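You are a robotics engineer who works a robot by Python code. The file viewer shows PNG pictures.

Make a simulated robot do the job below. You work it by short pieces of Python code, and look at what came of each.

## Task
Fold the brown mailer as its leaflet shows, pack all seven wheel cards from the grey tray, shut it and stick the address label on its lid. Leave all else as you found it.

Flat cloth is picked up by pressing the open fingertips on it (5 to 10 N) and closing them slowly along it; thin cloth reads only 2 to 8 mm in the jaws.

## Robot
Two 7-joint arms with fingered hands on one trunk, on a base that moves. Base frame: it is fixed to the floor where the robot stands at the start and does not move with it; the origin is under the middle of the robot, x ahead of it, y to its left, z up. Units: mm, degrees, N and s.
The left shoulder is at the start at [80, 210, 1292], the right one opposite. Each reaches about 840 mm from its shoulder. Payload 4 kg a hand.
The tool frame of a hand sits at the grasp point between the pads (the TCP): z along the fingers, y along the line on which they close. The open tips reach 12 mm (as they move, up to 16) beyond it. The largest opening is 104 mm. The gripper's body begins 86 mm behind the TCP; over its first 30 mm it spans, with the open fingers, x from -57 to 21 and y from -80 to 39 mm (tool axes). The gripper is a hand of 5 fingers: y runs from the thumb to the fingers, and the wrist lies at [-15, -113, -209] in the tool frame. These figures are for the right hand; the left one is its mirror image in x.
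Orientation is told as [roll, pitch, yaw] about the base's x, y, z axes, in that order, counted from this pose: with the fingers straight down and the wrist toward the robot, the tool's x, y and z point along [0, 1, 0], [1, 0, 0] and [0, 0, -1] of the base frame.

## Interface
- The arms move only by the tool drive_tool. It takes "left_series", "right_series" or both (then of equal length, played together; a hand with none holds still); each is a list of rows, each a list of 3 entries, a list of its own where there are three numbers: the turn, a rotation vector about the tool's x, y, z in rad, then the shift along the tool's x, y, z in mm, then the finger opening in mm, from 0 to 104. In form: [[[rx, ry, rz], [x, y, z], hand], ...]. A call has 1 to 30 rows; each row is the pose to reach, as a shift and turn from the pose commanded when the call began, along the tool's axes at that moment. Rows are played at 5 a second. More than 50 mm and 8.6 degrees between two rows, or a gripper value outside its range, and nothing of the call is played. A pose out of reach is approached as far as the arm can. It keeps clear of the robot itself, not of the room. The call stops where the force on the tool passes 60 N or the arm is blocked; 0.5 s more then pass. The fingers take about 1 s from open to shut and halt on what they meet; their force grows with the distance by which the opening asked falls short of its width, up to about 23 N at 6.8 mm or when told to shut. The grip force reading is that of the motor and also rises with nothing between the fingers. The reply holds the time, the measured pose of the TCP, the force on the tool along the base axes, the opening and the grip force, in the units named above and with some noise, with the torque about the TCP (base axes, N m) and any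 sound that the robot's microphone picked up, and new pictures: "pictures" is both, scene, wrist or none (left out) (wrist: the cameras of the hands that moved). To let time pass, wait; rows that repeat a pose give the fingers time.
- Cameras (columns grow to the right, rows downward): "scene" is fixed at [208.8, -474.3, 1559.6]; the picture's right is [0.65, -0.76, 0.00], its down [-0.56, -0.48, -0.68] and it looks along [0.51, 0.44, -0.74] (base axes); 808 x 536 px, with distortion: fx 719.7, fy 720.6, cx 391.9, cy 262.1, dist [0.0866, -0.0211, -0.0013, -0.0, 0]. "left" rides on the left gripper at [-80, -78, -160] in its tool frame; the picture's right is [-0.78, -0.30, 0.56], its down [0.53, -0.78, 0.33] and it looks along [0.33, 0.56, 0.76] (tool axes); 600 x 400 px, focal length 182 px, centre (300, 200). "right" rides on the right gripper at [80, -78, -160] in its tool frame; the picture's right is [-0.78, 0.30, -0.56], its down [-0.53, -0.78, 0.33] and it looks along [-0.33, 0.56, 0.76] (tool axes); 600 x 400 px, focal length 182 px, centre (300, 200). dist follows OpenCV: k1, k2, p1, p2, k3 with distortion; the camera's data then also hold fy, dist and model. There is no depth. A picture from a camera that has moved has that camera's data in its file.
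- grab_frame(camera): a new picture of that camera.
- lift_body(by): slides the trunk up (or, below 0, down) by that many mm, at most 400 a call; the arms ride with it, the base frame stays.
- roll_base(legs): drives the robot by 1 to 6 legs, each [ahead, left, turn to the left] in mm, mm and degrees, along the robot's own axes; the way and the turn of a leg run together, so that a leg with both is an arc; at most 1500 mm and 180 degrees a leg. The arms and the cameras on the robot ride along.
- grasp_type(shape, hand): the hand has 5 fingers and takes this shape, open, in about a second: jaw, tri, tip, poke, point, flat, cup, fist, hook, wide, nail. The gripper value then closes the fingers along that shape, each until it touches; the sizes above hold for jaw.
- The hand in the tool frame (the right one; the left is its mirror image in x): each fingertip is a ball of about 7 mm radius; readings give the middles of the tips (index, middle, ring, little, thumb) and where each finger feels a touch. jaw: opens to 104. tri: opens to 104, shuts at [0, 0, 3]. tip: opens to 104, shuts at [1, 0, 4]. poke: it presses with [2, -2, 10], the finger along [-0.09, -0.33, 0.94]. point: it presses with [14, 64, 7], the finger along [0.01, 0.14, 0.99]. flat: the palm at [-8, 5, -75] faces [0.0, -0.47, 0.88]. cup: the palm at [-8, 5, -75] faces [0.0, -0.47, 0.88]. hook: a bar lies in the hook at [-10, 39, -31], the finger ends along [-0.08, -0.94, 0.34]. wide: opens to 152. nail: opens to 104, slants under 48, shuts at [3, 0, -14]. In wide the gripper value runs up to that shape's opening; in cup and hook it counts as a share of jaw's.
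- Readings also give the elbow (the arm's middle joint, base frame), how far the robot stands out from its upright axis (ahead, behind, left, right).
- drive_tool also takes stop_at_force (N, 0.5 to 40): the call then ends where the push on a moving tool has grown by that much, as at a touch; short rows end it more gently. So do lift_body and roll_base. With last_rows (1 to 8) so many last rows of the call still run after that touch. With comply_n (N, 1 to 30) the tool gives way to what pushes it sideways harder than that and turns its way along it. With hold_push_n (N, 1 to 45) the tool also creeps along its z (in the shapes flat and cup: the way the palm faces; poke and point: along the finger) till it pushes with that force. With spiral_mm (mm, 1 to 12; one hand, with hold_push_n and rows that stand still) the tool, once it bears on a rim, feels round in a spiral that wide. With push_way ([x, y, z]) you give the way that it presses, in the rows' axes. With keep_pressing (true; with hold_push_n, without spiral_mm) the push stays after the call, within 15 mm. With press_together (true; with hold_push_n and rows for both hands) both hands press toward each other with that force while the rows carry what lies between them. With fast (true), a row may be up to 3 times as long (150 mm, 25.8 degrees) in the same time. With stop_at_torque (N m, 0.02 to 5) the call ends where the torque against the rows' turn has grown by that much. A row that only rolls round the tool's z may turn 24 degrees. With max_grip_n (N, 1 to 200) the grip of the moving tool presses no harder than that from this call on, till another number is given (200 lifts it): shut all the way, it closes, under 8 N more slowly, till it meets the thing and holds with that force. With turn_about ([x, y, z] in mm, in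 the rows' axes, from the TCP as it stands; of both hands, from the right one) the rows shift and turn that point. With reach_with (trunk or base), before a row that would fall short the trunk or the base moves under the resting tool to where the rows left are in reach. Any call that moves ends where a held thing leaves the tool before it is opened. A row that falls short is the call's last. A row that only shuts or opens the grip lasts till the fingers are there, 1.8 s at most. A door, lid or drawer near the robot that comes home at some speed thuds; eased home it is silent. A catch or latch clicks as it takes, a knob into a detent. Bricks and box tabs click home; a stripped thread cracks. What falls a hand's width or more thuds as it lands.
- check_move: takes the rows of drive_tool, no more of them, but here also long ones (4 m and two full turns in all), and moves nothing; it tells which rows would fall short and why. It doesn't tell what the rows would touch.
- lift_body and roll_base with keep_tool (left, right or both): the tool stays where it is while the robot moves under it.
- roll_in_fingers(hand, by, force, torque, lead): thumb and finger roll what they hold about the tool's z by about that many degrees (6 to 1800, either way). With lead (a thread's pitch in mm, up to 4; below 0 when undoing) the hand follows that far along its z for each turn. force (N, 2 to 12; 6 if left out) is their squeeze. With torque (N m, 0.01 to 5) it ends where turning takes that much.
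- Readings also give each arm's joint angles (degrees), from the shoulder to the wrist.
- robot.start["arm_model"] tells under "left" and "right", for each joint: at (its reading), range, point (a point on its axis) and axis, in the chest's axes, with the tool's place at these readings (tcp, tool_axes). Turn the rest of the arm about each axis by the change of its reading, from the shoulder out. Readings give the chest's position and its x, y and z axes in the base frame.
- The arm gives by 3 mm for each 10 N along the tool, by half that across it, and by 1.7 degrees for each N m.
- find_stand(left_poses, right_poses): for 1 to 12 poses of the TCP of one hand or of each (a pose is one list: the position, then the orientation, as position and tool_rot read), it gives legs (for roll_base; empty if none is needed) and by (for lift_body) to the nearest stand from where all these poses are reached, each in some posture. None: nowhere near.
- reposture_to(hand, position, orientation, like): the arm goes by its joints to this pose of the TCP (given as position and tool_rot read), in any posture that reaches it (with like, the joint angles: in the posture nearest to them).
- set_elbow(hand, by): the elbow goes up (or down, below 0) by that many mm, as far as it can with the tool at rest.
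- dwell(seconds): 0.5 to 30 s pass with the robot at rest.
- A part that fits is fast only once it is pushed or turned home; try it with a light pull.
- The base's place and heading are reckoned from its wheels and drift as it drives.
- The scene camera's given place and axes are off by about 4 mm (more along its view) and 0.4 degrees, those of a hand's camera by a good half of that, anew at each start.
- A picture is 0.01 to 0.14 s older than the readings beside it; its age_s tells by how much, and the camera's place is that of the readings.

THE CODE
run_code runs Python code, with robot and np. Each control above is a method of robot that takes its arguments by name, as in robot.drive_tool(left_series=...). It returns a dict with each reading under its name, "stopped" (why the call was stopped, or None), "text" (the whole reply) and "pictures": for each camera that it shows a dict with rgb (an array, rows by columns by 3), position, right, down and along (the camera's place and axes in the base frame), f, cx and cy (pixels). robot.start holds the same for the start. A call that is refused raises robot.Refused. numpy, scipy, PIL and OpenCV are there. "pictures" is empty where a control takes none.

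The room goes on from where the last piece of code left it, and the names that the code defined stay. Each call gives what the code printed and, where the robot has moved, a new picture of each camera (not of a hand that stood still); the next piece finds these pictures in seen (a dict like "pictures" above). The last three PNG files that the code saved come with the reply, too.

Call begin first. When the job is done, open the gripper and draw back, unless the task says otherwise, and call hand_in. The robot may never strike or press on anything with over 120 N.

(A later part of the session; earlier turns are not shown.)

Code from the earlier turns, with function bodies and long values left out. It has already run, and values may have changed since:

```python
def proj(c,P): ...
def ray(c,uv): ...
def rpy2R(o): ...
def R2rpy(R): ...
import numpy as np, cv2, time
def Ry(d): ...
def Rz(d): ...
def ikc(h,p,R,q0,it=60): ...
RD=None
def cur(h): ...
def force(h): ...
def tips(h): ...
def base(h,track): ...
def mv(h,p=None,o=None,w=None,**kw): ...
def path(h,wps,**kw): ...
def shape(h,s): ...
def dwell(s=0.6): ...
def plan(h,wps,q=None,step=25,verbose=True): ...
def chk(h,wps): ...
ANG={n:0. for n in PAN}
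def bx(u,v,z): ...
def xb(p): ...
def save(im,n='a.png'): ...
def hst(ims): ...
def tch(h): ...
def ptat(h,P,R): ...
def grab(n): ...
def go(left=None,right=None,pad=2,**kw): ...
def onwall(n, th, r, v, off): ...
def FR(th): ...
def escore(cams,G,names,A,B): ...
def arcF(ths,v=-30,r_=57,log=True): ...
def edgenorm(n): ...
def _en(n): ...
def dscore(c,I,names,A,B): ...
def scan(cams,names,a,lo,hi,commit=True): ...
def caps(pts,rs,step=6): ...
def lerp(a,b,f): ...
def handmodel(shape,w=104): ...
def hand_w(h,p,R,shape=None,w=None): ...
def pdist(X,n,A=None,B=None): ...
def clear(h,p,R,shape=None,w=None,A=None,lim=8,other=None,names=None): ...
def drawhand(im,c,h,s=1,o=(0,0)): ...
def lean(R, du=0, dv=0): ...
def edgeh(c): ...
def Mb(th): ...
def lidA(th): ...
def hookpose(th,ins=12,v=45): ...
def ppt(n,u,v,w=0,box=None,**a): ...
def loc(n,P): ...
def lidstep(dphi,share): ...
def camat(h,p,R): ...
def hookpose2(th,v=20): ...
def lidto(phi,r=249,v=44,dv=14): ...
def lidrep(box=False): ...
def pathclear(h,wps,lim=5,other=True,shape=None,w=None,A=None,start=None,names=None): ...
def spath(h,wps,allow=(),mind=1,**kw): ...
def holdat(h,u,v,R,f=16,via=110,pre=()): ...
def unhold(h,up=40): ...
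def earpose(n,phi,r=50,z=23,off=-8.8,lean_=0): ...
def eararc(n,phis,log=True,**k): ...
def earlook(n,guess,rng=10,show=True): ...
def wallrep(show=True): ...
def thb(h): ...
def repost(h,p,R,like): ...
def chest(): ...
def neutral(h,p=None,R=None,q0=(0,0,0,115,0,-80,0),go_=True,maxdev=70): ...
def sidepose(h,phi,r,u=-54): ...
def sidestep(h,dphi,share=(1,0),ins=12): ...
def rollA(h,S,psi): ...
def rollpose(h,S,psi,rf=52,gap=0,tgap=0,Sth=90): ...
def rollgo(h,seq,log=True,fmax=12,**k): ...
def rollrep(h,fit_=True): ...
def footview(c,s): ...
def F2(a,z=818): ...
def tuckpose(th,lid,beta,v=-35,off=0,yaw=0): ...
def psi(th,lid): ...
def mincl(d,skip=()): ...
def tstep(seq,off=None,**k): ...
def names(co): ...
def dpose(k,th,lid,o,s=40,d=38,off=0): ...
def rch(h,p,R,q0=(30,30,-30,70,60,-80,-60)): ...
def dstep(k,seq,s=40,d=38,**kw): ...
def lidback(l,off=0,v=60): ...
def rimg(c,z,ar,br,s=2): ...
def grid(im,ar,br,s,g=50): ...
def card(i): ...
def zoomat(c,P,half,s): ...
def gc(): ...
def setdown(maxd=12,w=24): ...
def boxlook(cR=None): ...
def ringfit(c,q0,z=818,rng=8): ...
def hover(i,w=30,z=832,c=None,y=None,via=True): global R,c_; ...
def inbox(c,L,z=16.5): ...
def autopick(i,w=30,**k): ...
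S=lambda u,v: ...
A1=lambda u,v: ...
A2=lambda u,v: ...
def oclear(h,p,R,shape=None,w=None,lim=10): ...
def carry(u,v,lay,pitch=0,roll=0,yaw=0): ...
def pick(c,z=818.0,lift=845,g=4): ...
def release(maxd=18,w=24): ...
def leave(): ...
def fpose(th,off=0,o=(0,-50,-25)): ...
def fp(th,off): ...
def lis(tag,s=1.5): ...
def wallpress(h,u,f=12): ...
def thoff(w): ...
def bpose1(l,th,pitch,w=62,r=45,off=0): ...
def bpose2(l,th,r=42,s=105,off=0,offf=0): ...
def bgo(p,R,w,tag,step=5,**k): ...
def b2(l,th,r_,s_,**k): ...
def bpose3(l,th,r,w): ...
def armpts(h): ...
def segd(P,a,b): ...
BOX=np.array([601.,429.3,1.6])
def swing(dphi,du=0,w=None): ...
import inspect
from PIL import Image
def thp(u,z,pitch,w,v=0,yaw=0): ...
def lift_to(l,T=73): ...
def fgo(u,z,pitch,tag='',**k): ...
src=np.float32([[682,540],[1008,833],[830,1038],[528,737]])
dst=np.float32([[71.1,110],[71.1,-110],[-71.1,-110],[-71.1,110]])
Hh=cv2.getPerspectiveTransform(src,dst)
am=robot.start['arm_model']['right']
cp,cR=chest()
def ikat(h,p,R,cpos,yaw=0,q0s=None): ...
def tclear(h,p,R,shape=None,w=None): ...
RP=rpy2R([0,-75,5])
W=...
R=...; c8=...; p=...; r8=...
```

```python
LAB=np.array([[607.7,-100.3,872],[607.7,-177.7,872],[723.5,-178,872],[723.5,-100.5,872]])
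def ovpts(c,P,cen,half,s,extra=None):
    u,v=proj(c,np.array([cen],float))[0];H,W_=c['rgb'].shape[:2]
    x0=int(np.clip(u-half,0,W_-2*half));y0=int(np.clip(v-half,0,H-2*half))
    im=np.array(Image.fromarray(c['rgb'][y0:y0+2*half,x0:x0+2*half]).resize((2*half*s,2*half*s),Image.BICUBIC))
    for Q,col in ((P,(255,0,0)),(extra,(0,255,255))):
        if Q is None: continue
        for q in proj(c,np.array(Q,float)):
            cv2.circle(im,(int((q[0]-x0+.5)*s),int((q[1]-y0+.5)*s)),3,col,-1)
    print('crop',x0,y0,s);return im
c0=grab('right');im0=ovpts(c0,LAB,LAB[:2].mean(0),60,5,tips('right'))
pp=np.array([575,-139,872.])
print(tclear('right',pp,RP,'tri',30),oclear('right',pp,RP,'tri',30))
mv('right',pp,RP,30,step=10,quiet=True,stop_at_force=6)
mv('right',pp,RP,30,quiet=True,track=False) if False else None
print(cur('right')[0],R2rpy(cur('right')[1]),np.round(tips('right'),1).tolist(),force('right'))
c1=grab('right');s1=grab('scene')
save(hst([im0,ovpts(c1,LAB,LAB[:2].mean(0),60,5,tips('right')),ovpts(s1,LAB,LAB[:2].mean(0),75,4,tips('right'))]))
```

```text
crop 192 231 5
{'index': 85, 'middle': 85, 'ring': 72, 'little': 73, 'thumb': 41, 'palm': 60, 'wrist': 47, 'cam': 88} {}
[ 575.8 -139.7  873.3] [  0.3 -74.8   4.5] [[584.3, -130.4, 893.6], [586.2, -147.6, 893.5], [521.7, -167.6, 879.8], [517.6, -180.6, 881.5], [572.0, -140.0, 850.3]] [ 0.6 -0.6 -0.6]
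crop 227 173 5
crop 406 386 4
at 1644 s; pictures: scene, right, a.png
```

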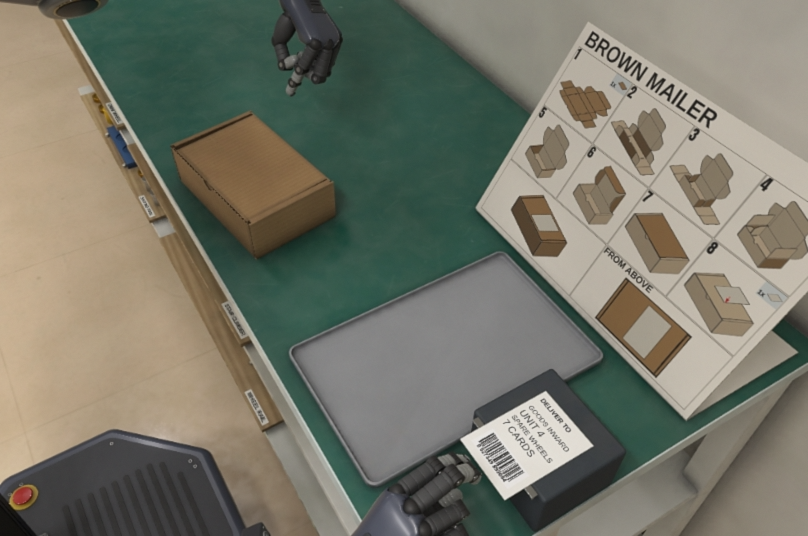

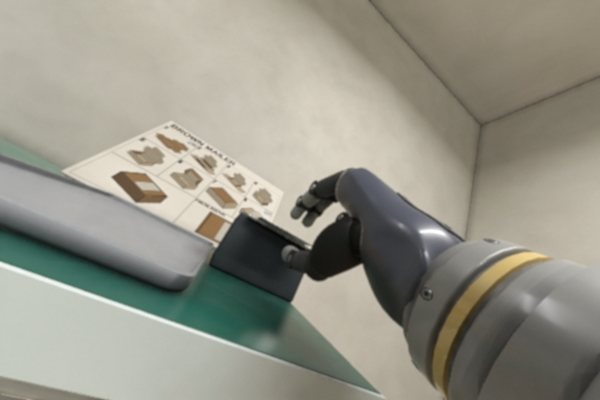

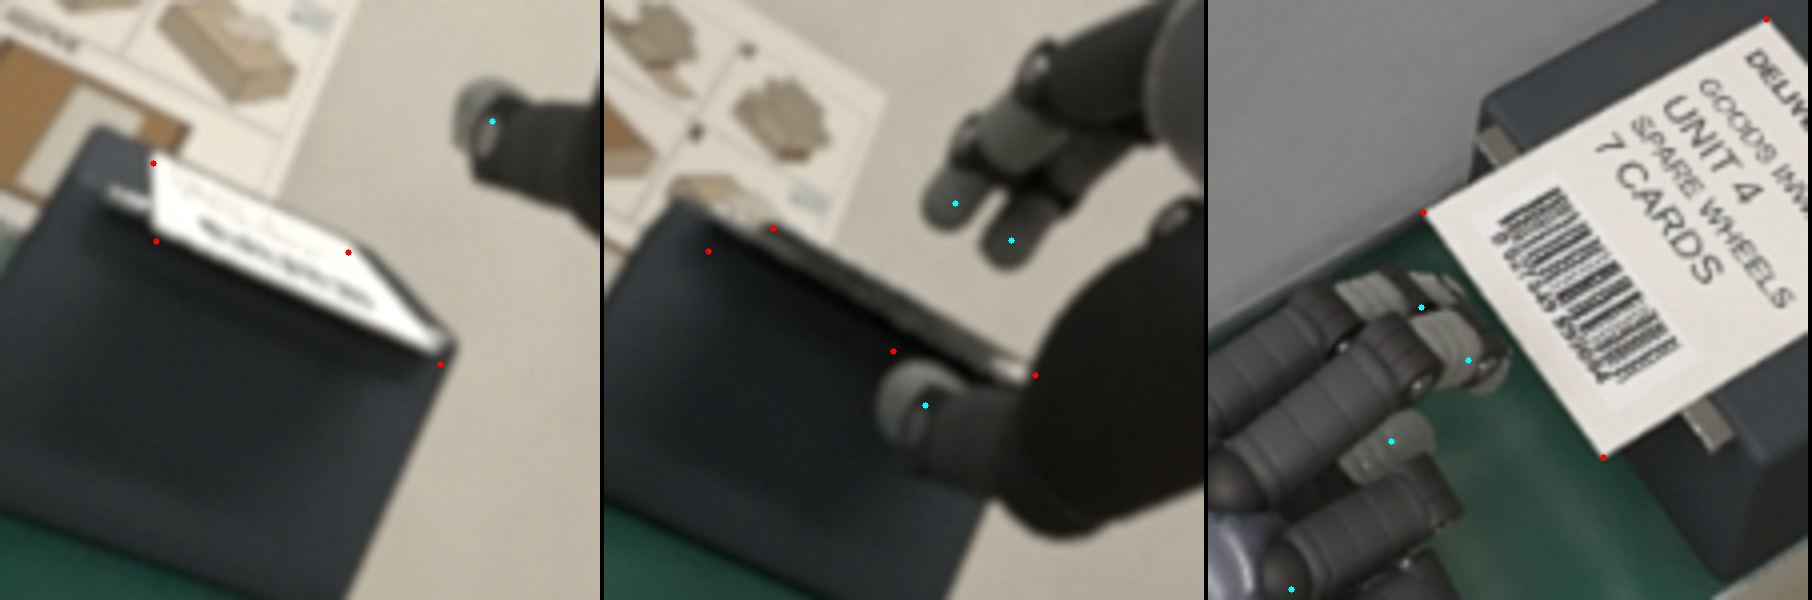

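```python
pp=np.array([615,-139,873.5])
print(tclear('right',pp,RP,'tri',30),oclear('right',pp,RP,'tri',30))
mv('right',pp,RP,30,step=6,quiet=True,stop_at_force=4)
print(cur('right')[0],np.round(tips('right')[[0,1,4]],1).tolist(),force('right'),tch('right'))
for w in (14,7):
    p,R=base('right',True);mv('right',p,R,w,quiet=True,track=True,max_grip_n=6)
    print(w,RD['right_gripper_width'],np.round(tips('right')[[0,1,4]],1).tolist(),RD.get('right_touch'),force('right'))
c1=grab('right');s1=grab('scene')
save(hst([ovpts(c1,LAB,LAB[:2].mean(0),70,6,tips('right')),ovpts(s1,LAB,LAB[:2].mean(0),84,5,tips('right'))]))
```

```text
{'index': 87, 'middle': 87, 'ring': 74, 'little': 75, 'thumb': 43, 'palm': 52, 'wrist': 22, 'cam': 53} {}
[ 615.7 -138.2  873.4] [[624.0, -128.8, 893.7], [626.1, -145.9, 893.7], [612.0, -138.6, 850.4]] [ 0.4 -0.4  0.6] {}
14 12.7 [[623.4, -128.9, 887.0], [625.0, -146.3, 885.3], [615.3, -137.9, 859.8]] None [ 0.6 -0.4  0.5]
7 6.8 [[621.9, -128.7, 883.5], [623.5, -146.0, 883.4], [615.7, -137.8, 862.1]] None [-0.5  0.6 -0.6]
crop 232 165 6
crop 397 368 5
at 1650 s; pictures: scene, right, a.png
```

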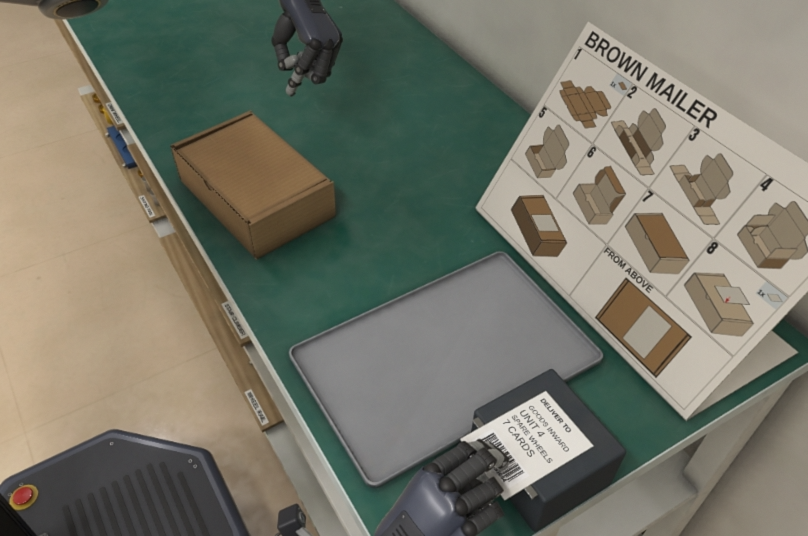

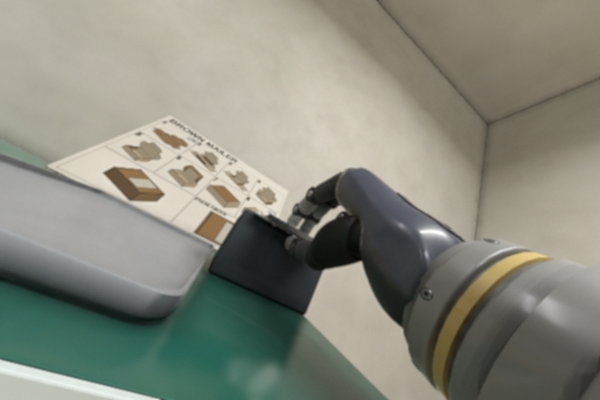

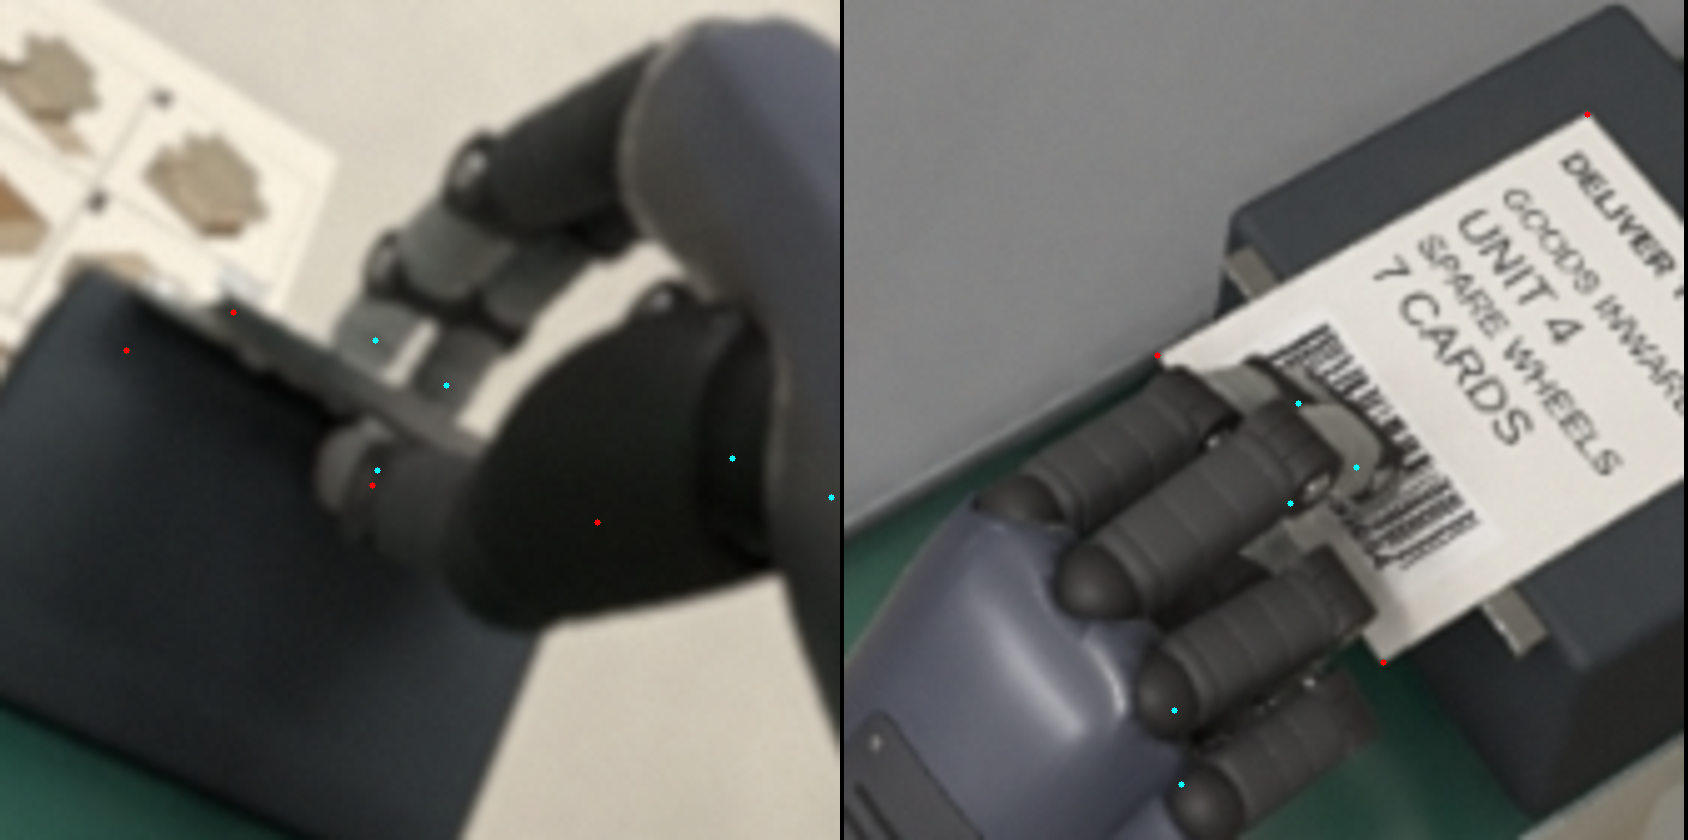

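```python
p,R=base('right',True);r=mv('right',p,R,0,quiet=True,track=True,max_grip_n=8)
dwell(1.0)
print(RD['right_gripper_width'],RD['right_finger_force'],np.round(tips('right')[[0,1,4]],1).tolist(),RD['right_fingertips'],RD.get('right_touch'),force('right'),RD['right_wrist_torque'])
c1=grab('right');s1=grab('scene')
save(hst([ovpts(c1,LAB,LAB[:2].mean(0),70,6,tips('right')),ovpts(s1,LAB,LAB.mean(0),84,5,tips('right'))]))
```

```text
0.0 7.8 [[619.8, -127.9, 879.5], [621.8, -146.3, 880.1], [615.9, -138.5, 868.6]] [[9.3, 7.9, 3.6], [-9.2, 8.5, 3.7], [-25.0, -3.9, -65.4], [-36.8, -4.5, -70.0], [-0.9, -3.9, 1.7]] [[9.5, 2.6, 5.6], [-8.8, 3.5, 5.5], None, None, [-0.2, 1.6, 1.6]] [0.9 0.1 3. ] [-0.02, -0.04, 0.02]
crop 231 165 6
crop 441 357 5
at 1652 s; pictures: scene, right, a.png
```

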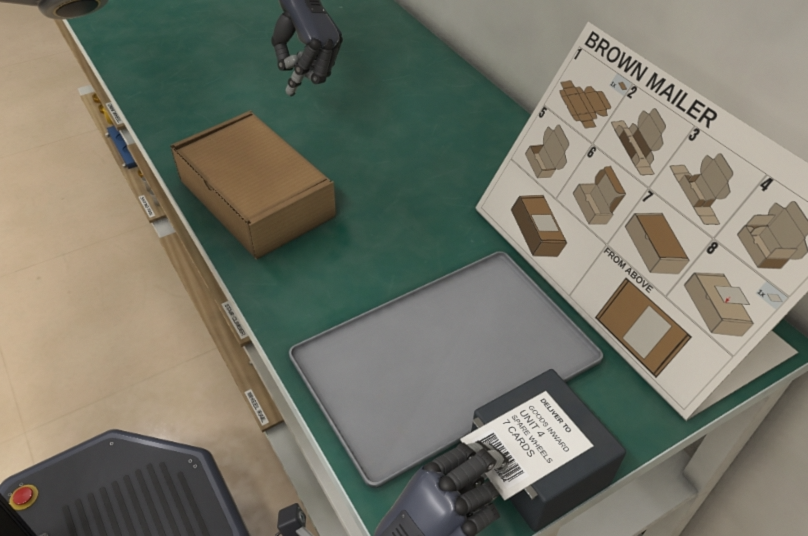

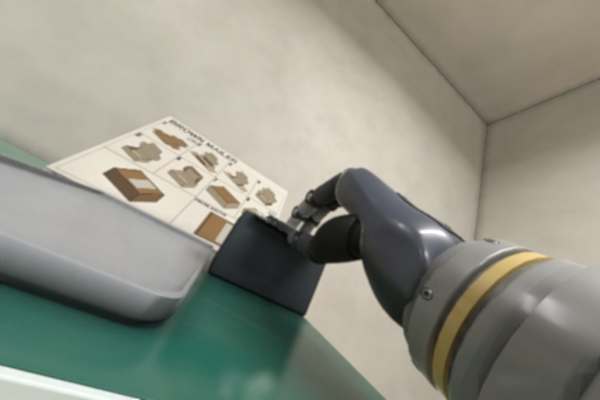

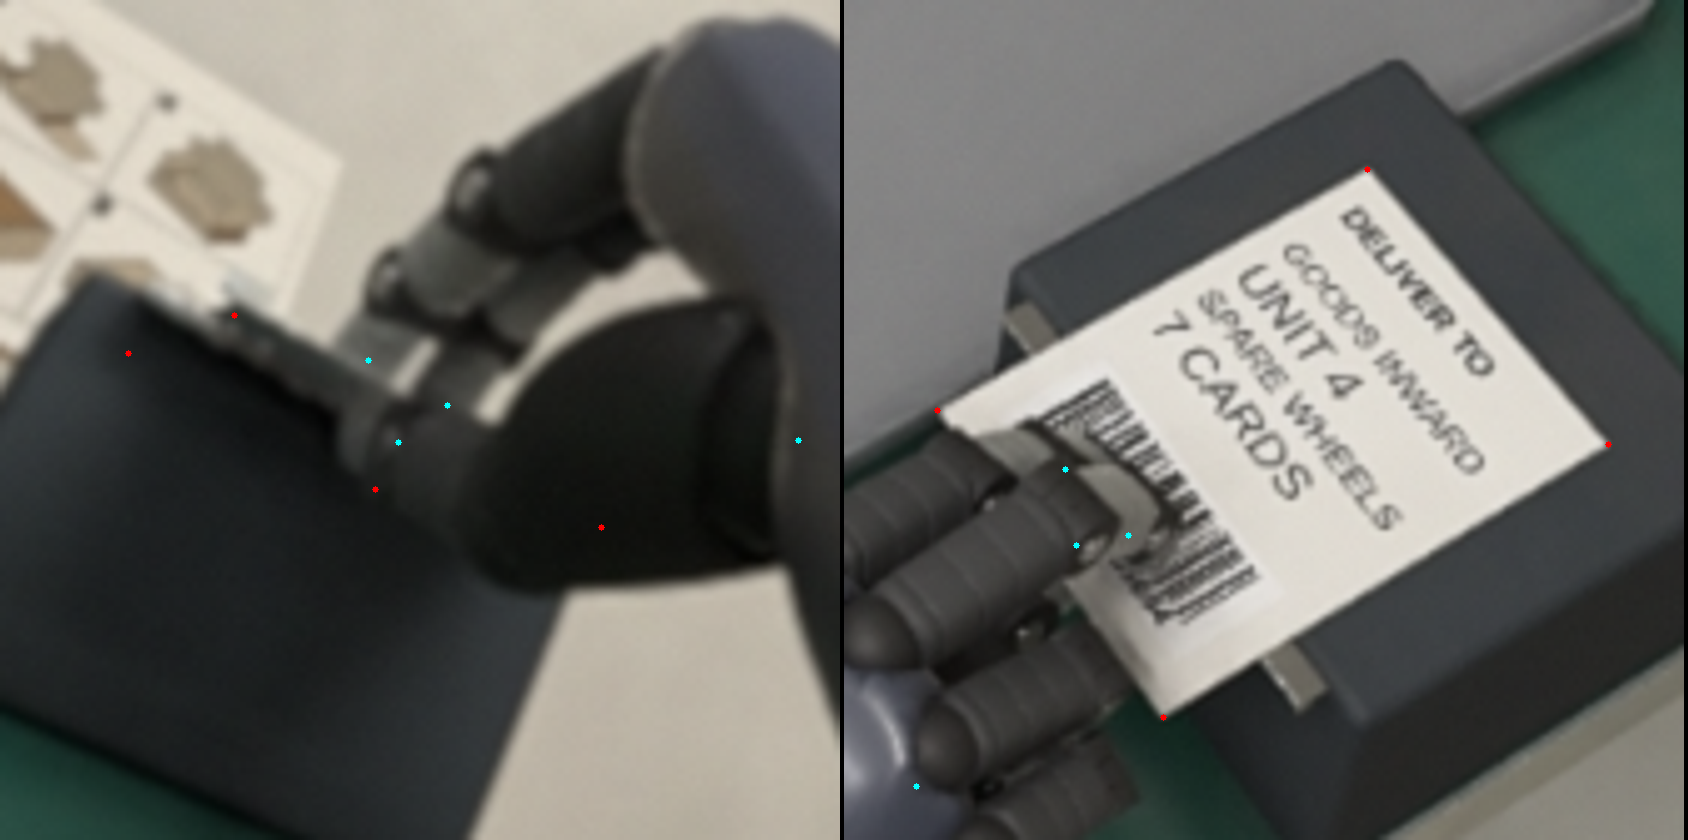

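```python
def rep(tag=''):
    print(tag,np.round(cur('right')[0],1),'F',force('right'),'w',RD['right_gripper_width'],RD['right_finger_force'],RD.get('right_touch'))
for dz in (2,3,4,5):
    p,R=base('right',True);r=mv('right',p+[0,0,dz],R,0,step=2,quiet=True,track=True,stop_at_force=6);rep(dz)
    if r['stopped']: print(r['stopped']);break
c1=grab('right');s1=grab('scene');l1=grab('left')
save(hst([ovpts(c1,LAB,LAB[:2].mean(0),70,4,tips('right')),ovpts(s1,LAB,LAB.mean(0),84,4,tips('right')),ovpts(l1,None,LAB.mean(0),50,6)]))
```

```text
2 [ 615.6 -138.4  875.6] F [-0.1 -0.7  1. ] w 0.0 8.1 [[8.6, 1.9, 4.7], [-8.8, 2.2, 4.9], None, None, [0.3, 1.2, 1.1]]
3 [ 615.3 -137.5  878.6] F [ 0.3  0.2 -0.4] w 0.2 7.8 [[9.1, 1.9, 5.4], [-9.2, 2.7, 5.4], None, None, [0.3, 0.7, 1.5]]
4 [ 615.5 -139.1  882.9] F [0.3 0.5 0.4] w 0.4 8.2 [[9.1, 2.1, 5.4], [-8.7, 2.5, 5.4], None, None, [-0.5, 0.4, 1.2]]
5 [ 616.8 -139.7  889.3] F [-0.6  0.5  0.3] w 0.4 8.2 [[9.3, 1.4, 3.9], [-8.7, 1.0, 4.5], None, None, [0.3, 1.3, 0.5]]
crop 224 177 4
crop 441 357 4
crop 263 0 6
at 1656 s; pictures: scene, right, a.png
```

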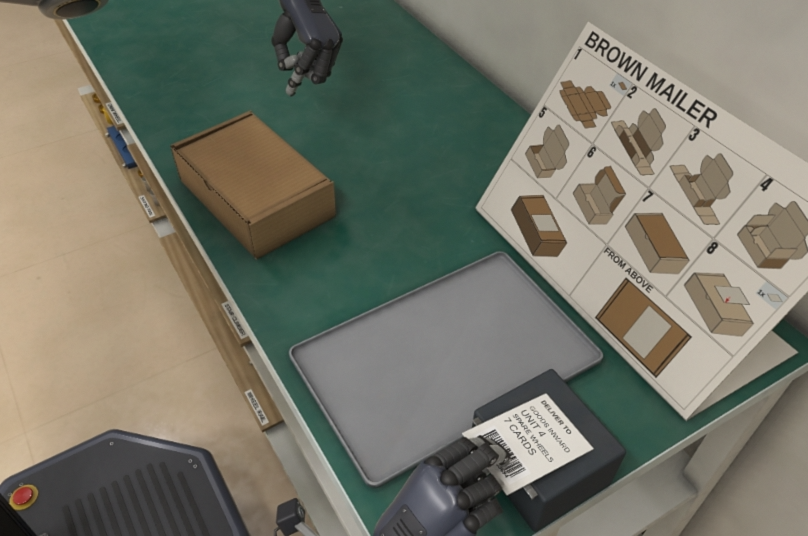

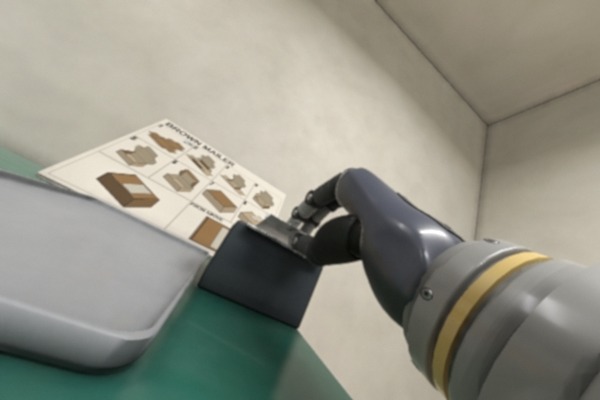

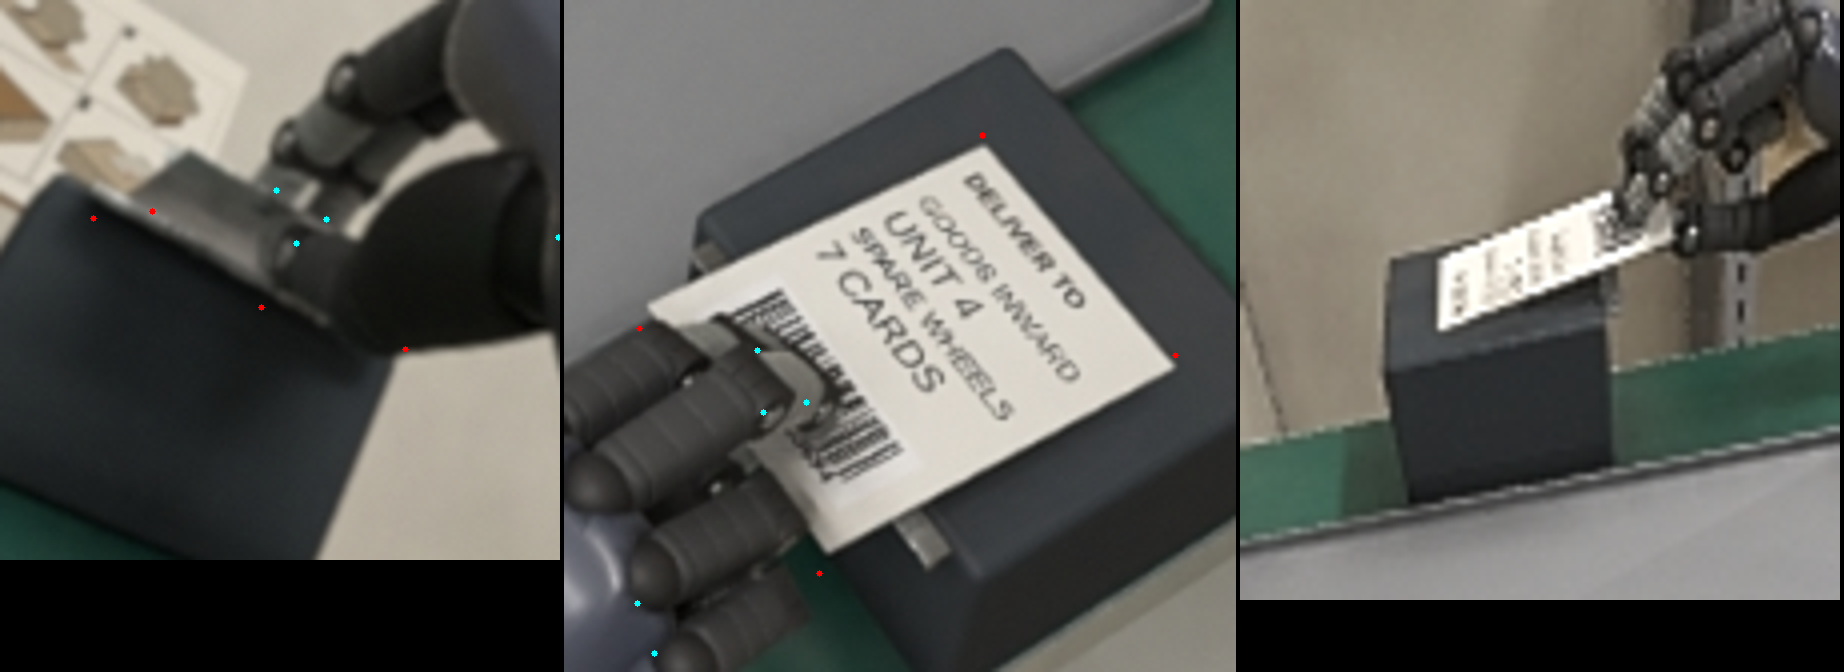

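```python
for dz in (12,14,16,20):
    p,R=base('right',True);r=mv('right',p+[1,0,dz],R,0,step=3,quiet=True,track=True,stop_at_force=6);rep(dz)
    if r['stopped']: print(r['stopped']);break
c1=grab('right');s1=grab('scene');l1=grab('left')
C=cur('right')[0]+[45,0,-20]
save(hst([ovpts(c1,None,C,70,4,tips('right')),ovpts(s1,LAB,C,84,4,tips('right')),ovpts(l1,None,C,50,6)]))
```

```text
12 [ 615.3 -139.6  900.9] F [-0.9  0.2  1.4] w 0.4 8.1 [[9.1, 2.4, 4.0], [-9.3, 0.4, 4.4], None, None, [-0.1, 0.5, 1.7]]
14 [ 618.4 -138.5  913.2] F [-0.3  0.1  0.3] w 0.4 7.6 [[9.3, 1.8, 3.5], [-9.4, 0.9, 2.7], None, None, [0.2, 0.8, 2.6]]
16 [ 617.2 -138.4  929.8] F [-0.2 -0.5  0.2] w 0.1 7.9 [[9.3, 1.5, 2.3], [-9.0, 1.5, 3.1], None, None, [0.2, 0.8, 3.2]]
20 [ 618.8 -138.8  950.5] F [ 0.7 -0.5 -0.2] w 0.1 7.4 [[8.9, 2.4, 3.4], [-8.3, 0.3, 2.9], None, None, [-0.1, 1.2, 3.0]]
crop 208 177 4
crop 448 329 4
crop 262 0 6
at 1664 s; pictures: scene, right, a.png
```

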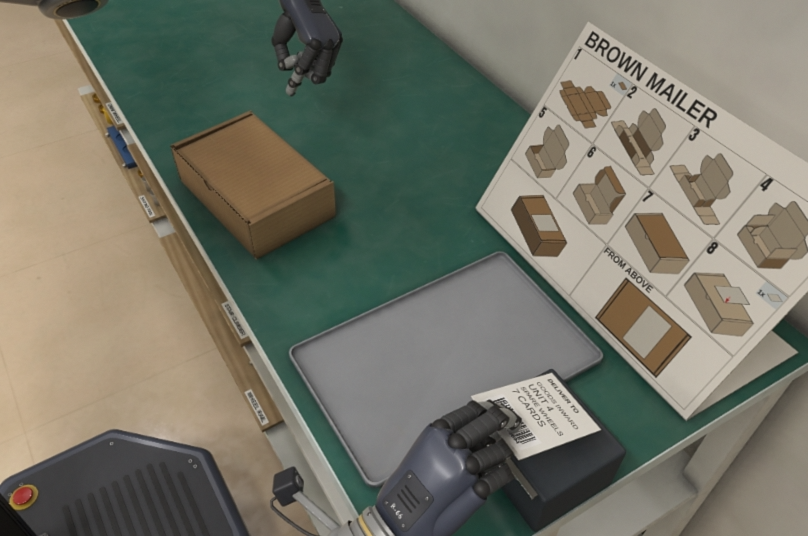

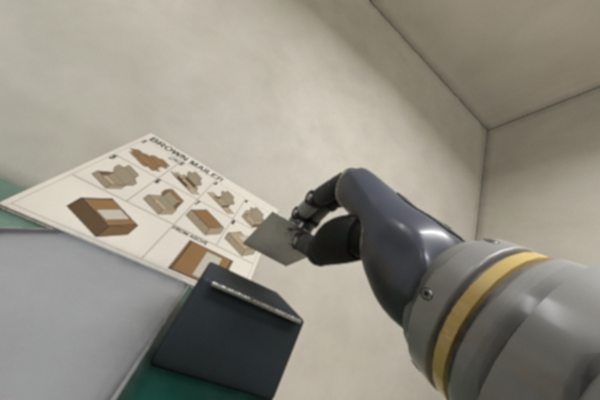

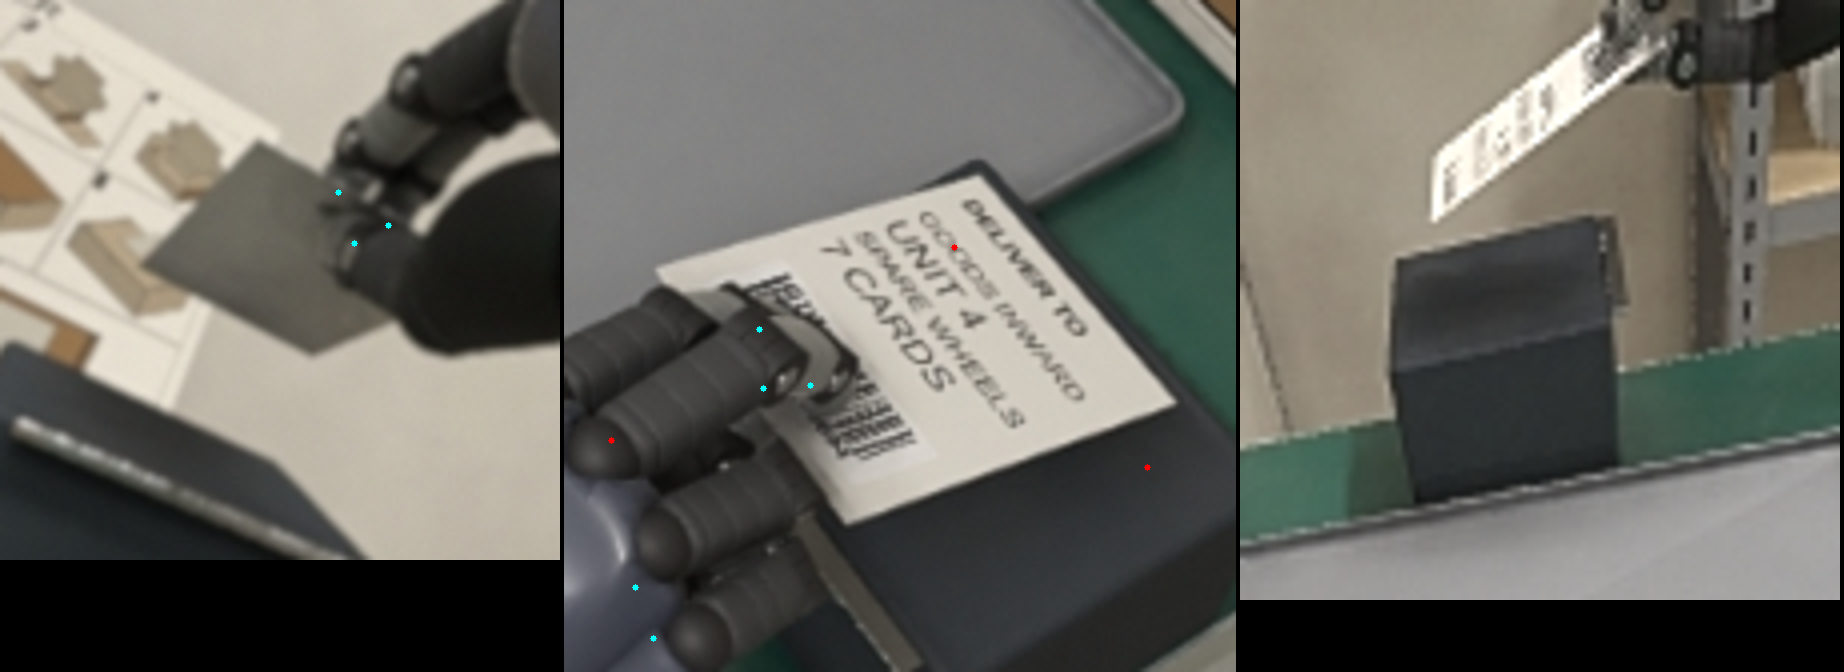

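```python
from scipy.optimize import least_squares
from scipy.spatial.transform import Rotation as Rot
LL,LW=115.7,77.5
LC=np.array([[-LL/2,LW/2,0],[LL/2,LW/2,0],[LL/2,-LW/2,0],[-LL/2,-LW/2,0]])  # near-left, far-left, far-right, near-right
def px(x,y,x0,y0,s): return np.array([x/s+x0-.5,y/s+y0-.5])
def labfit(obs,x0):
    def res(x):
        Rr=Rot.from_euler('xyz',x[3:],degrees=True).as_matrix();P=LC@Rr.T+x[:3]
        out=[]
        for c,i,uv in obs:
            o,v=ray(c,uv);d=P[i]-o;out+=list(d-v*(d@v))
        return out
    s=least_squares(res,x0);Rr=Rot.from_euler('xyz',s.x[3:],degrees=True).as_matrix()
    print('label',np.round(s.x,1),'rms',np.round(np.sqrt(np.mean(s.fun**2)*1.5),2));return s.x[:3],Rr
obs=[(s1,i,px(*q,448,329,4)) for i,q in enumerate([(93,268),(416,175),(612,405),(282,524)])]+[(c1,i,px(*q,208,177,4)) for i,q in enumerate([(259,139),(143,265),(314,354)])]
t,Rl_=labfit(obs,[660,-139,930,0,20,0])
p,R=cur('right');LT=R.T@(t-p);LR=R.T@Rl_
print(np.round(LC@LR.T+LT,1),R2rpy(R))
ar=(500,700);br=(290,570)
save(hst([grid(rimg(s1,871.5,ar,br,3.4),ar,br,3.4,20),grid(rimg(l1,871.5,ar,br,3.4),ar,br,3.4,20)]))
```

```text
label [ 665.3 -141.4  935.5    0.2   19.8   -1.1] rms 0.93
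[[ 37.7   3.6  -4.8]
 [ 25.6  -6.4 109.9]
 [-51.4  -9.  101.4]
 [-39.3   1.  -13.2]] [ -0.5 -75.1   5.8]
at 1664 s; pictures: a.png
```

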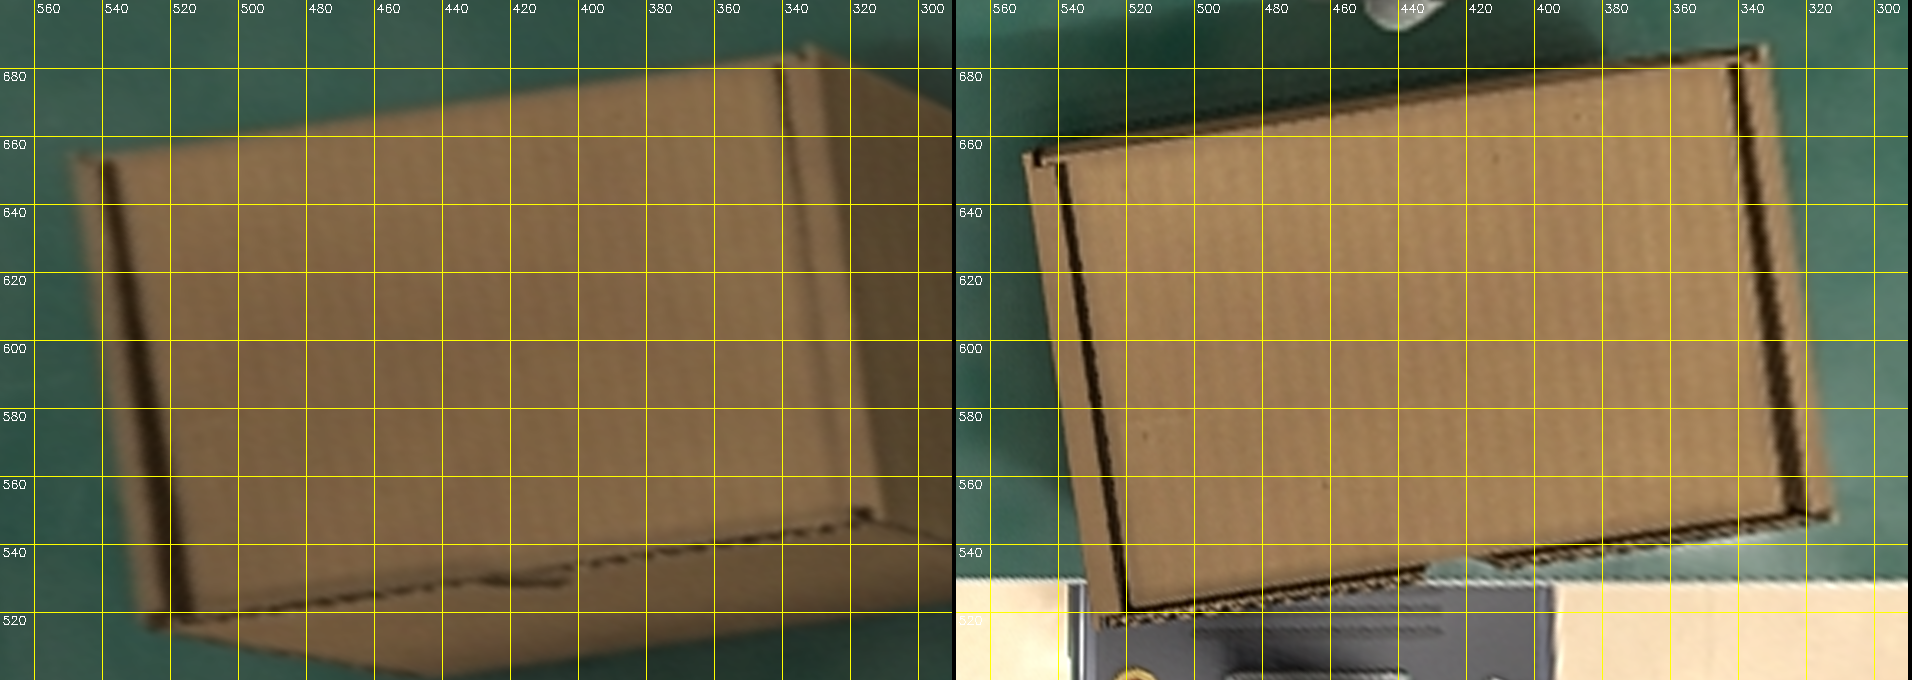

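```python
BOX[:]=[601,430.7,8.2];ANG['lid']=92;ANG['T']=88
def labpose(tilt,dz,du=0,dv=0,dyaw=0):
    Rl=Rz(BOX[2]+dyaw)@Ry(tilt);far=bx(LL/2+du,-20.3+dv,71.7+dz);t=far-Rl@[LL/2,0,0]
    Rt=Rl@LR.T;return t-Rt@LT,Rt
pf,Rf=labpose(19.8,0);print(xb(pf),R2rpy(Rf),clear('right',pf,Rf,'tri',0,other=True,lim=20),tclear('right',pf,Rf,'tri',0))
p,R=base('right',True)
ph,Rh=labpose(19.8,25)
W=[(p+[-10,0,25],R),(np.array([590,150,980.]),rpy2R([0,-75,10])),(ph+[0,0,40],Rh),(ph,Rh)]
plan('right',W+[(pf,Rf)])
print(pathclear('right',W,lim=15))
r=path('right',W,step=12,ang=2,quiet=True,w=0) if False else path('right',W,step=12,ang=2,quiet=True)
print(r['stopped']);rep()
c1=grab('right');s1=grab('scene');l1=grab('left')
p,R=cur('right');LP=(LC@LR.T+LT)@R.T+p;print(np.round([xb(q) for q in LP],1))
C=LP.mean(0)
save(hst([ovpts(c1,LP,C,70,4),ovpts(s1,LP,C,70,4),ovpts(l1,LP,C,90,4)]))
```

```text
[-43.1 -18.7 106.4] [ -1.2 -75.   15.9] {'thumb-F': 17} {'index': 105, 'middle': 105, 'ring': 107, 'little': 108, 'thumb': 83, 'palm': 93, 'wrist': 77, 'cam': 123}
  plan [ 609. -139.  974.] q [-57. -42.  70.  81.   6.  51.  36.] err 0.0 0.0 elbow [ 113.  -69. 1010.] wrist [ 380. -174.  919.]
  plan [590. 150. 980.] q [-20. -32.   9. 106.   7.  37.  -2.] err 0.1 0.1 elbow [ 76.  36. 984.] wrist [365.  95. 925.]
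  plan [561. 406. 971.] q [ 18. -16. -68.  87.  34.  47. -53.] err 0.3 0.1 elbow [150. 102. 943.] wrist [341. 332. 916.]
  plan [561. 406. 931.] q [ 18. -13. -69.  79.  34.  54. -49.] err 0.2 0.2 elbow [164.  97. 939.] wrist [341. 332. 876.]
  plan [561. 406. 906.] q [ 20. -11. -73.  73.  35.  58. -47.] err 0.2 0.2 elbow [176.  95. 936.] wrist [341. 332. 851.]
{}
None
 [562.7 407.6 928.4] F [-0.1 -0.6  0.3] w 0.1 7.3 [[9.1, 2.0, 3.1], [-7.9, 0.6, 2.8], None, None, [-0.1, 0.9, 1.4]]
[[-49.2  19.8 132.8]
 [ 59.6  19.6  93.2]
 [ 59.6 -57.9  93.6]
 [-49.1 -57.7 133.2]]
crop 212 175 4
crop 185 74 4
crop 283 105 4
at 1676 s; pictures: scene, right, a.png
```

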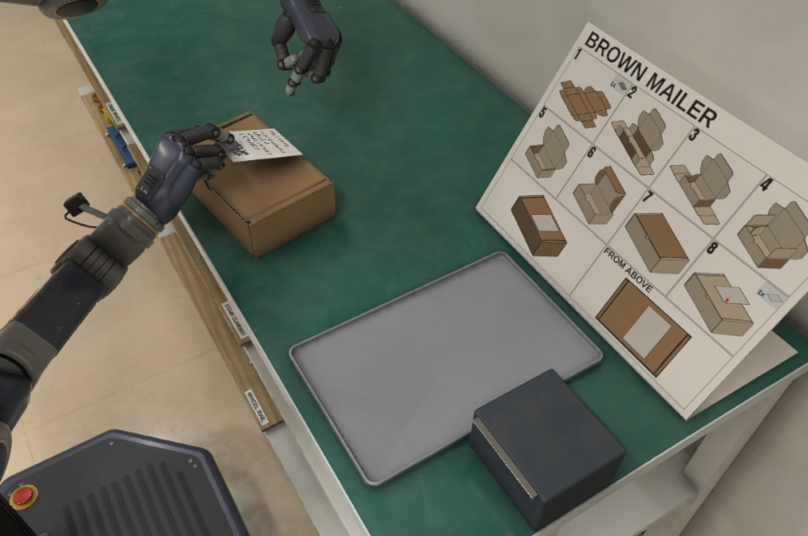

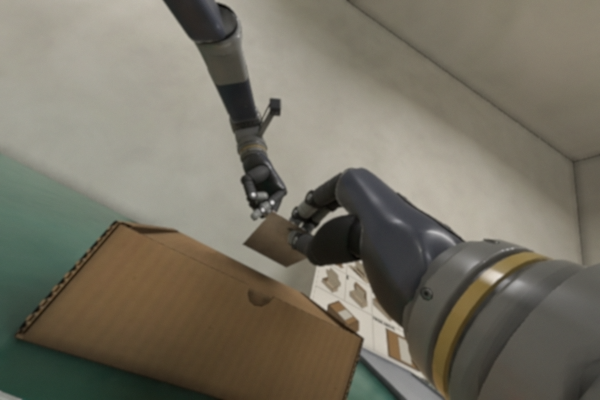

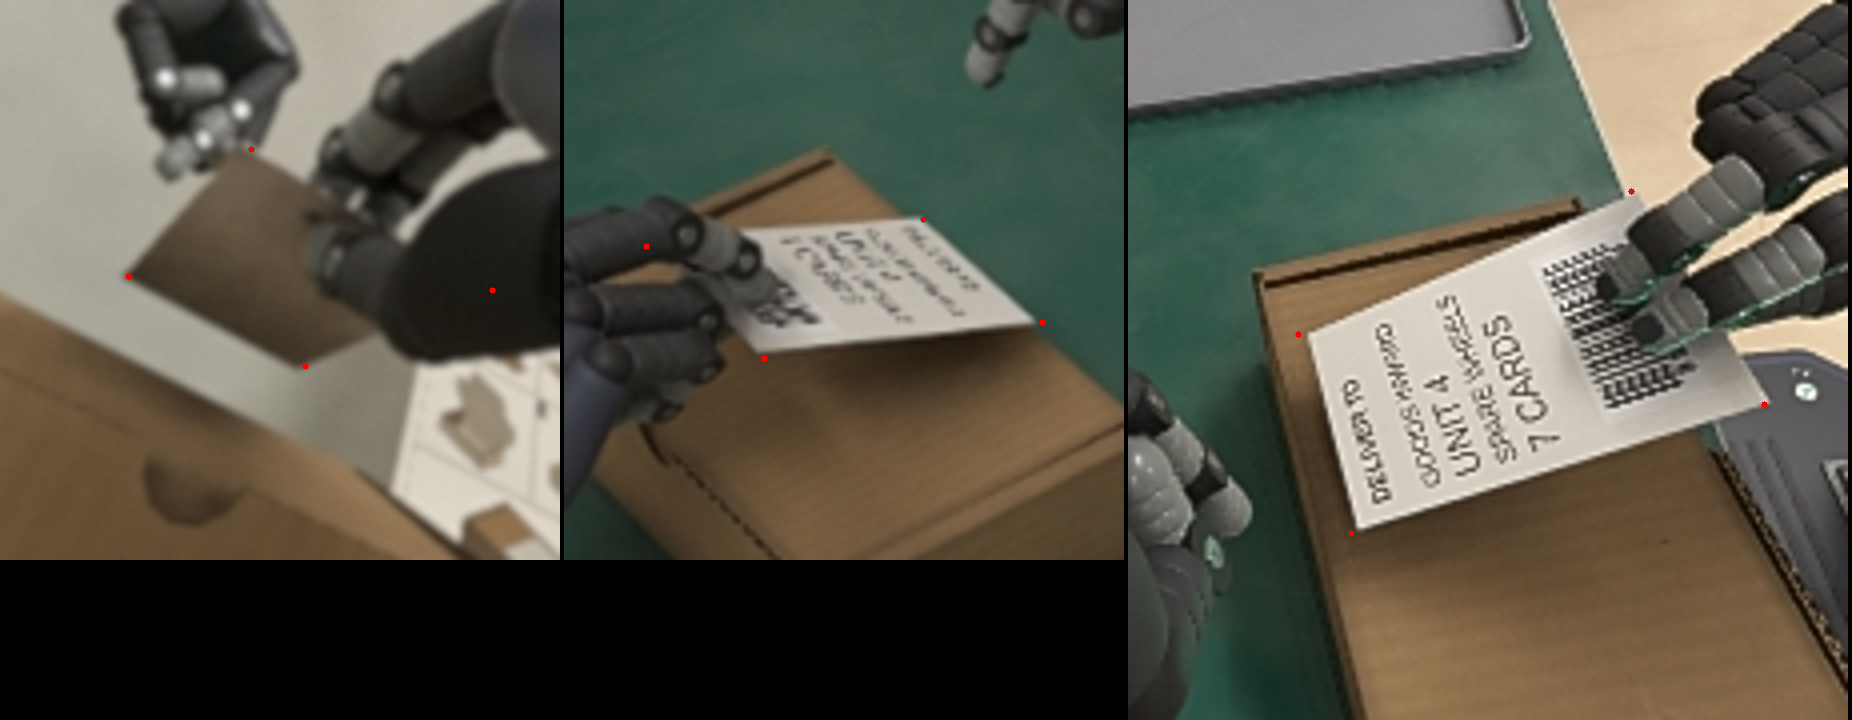

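```python
obs=[(l1,i,px(*q,283,105,4)) for i,q in enumerate([(639,402),(229,529),(181,335),(508,193)])]+[(s1,i,px(*q,185,74,4)) for i,q in ((1,(355,217)),(2,(472,321)),(3,(195,352)))]
t,Rl_=labfit(obs,list(C)+[0,20,8])
print(np.round([xb(q) for q in LC@Rl_.T+t],1))
pc,Rc=base('right',True)
LT=Rc.T@(t-pc);LR=Rc.T@Rl_   # relative to the commanded pose
ph,Rh=labpose(19.5,6)
print(ph-pc,R2rpy(Rh),R2rpy(Rc))
mv('right',ph,Rh,0,step=4,ang=1,quiet=True,track=True);rep()
c1=grab('right');s1=grab('scene');l1=grab('left')
LP=(LC@LR.T+LT)@Rh.T+ph;print(np.round([xb(q) for q in LP],1))
C=LP.mean(0)
save(hst([ovpts(c1,LP,C,70,4),ovpts(s1,LP,C,70,4),ovpts(l1,LP,C,90,4)]))
```

```text
label [607.6 413.3 914.7   0.7  20.9   7.8] rms 0.83
[[-49.6  20.9 135.8]
 [ 58.5  20.2  94.6]
 [ 57.6 -57.3  93.7]
 [-50.5 -56.5 134.9]]
[ -0.7  -2.6 -18.9] [ -4.7 -76.3  19.9] [ -1.2 -75.   15.9]
 [561.5 405.6 910.1] F [0.5 0.5 0. ] w 0.1 8.1 [[8.9, 2.5, 3.8], [-8.2, 1.1, 2.6], None, None, [0.3, 1.2, 3.4]]
Traceback (most recent call last):
  File "code223", line 9, in <module>
    c1=grab('right');s1=grab('scene');l1=grab('left')
TypeError: 'numpy.ndarray' object is not callable
at 1677 s; pictures: scene, right
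```

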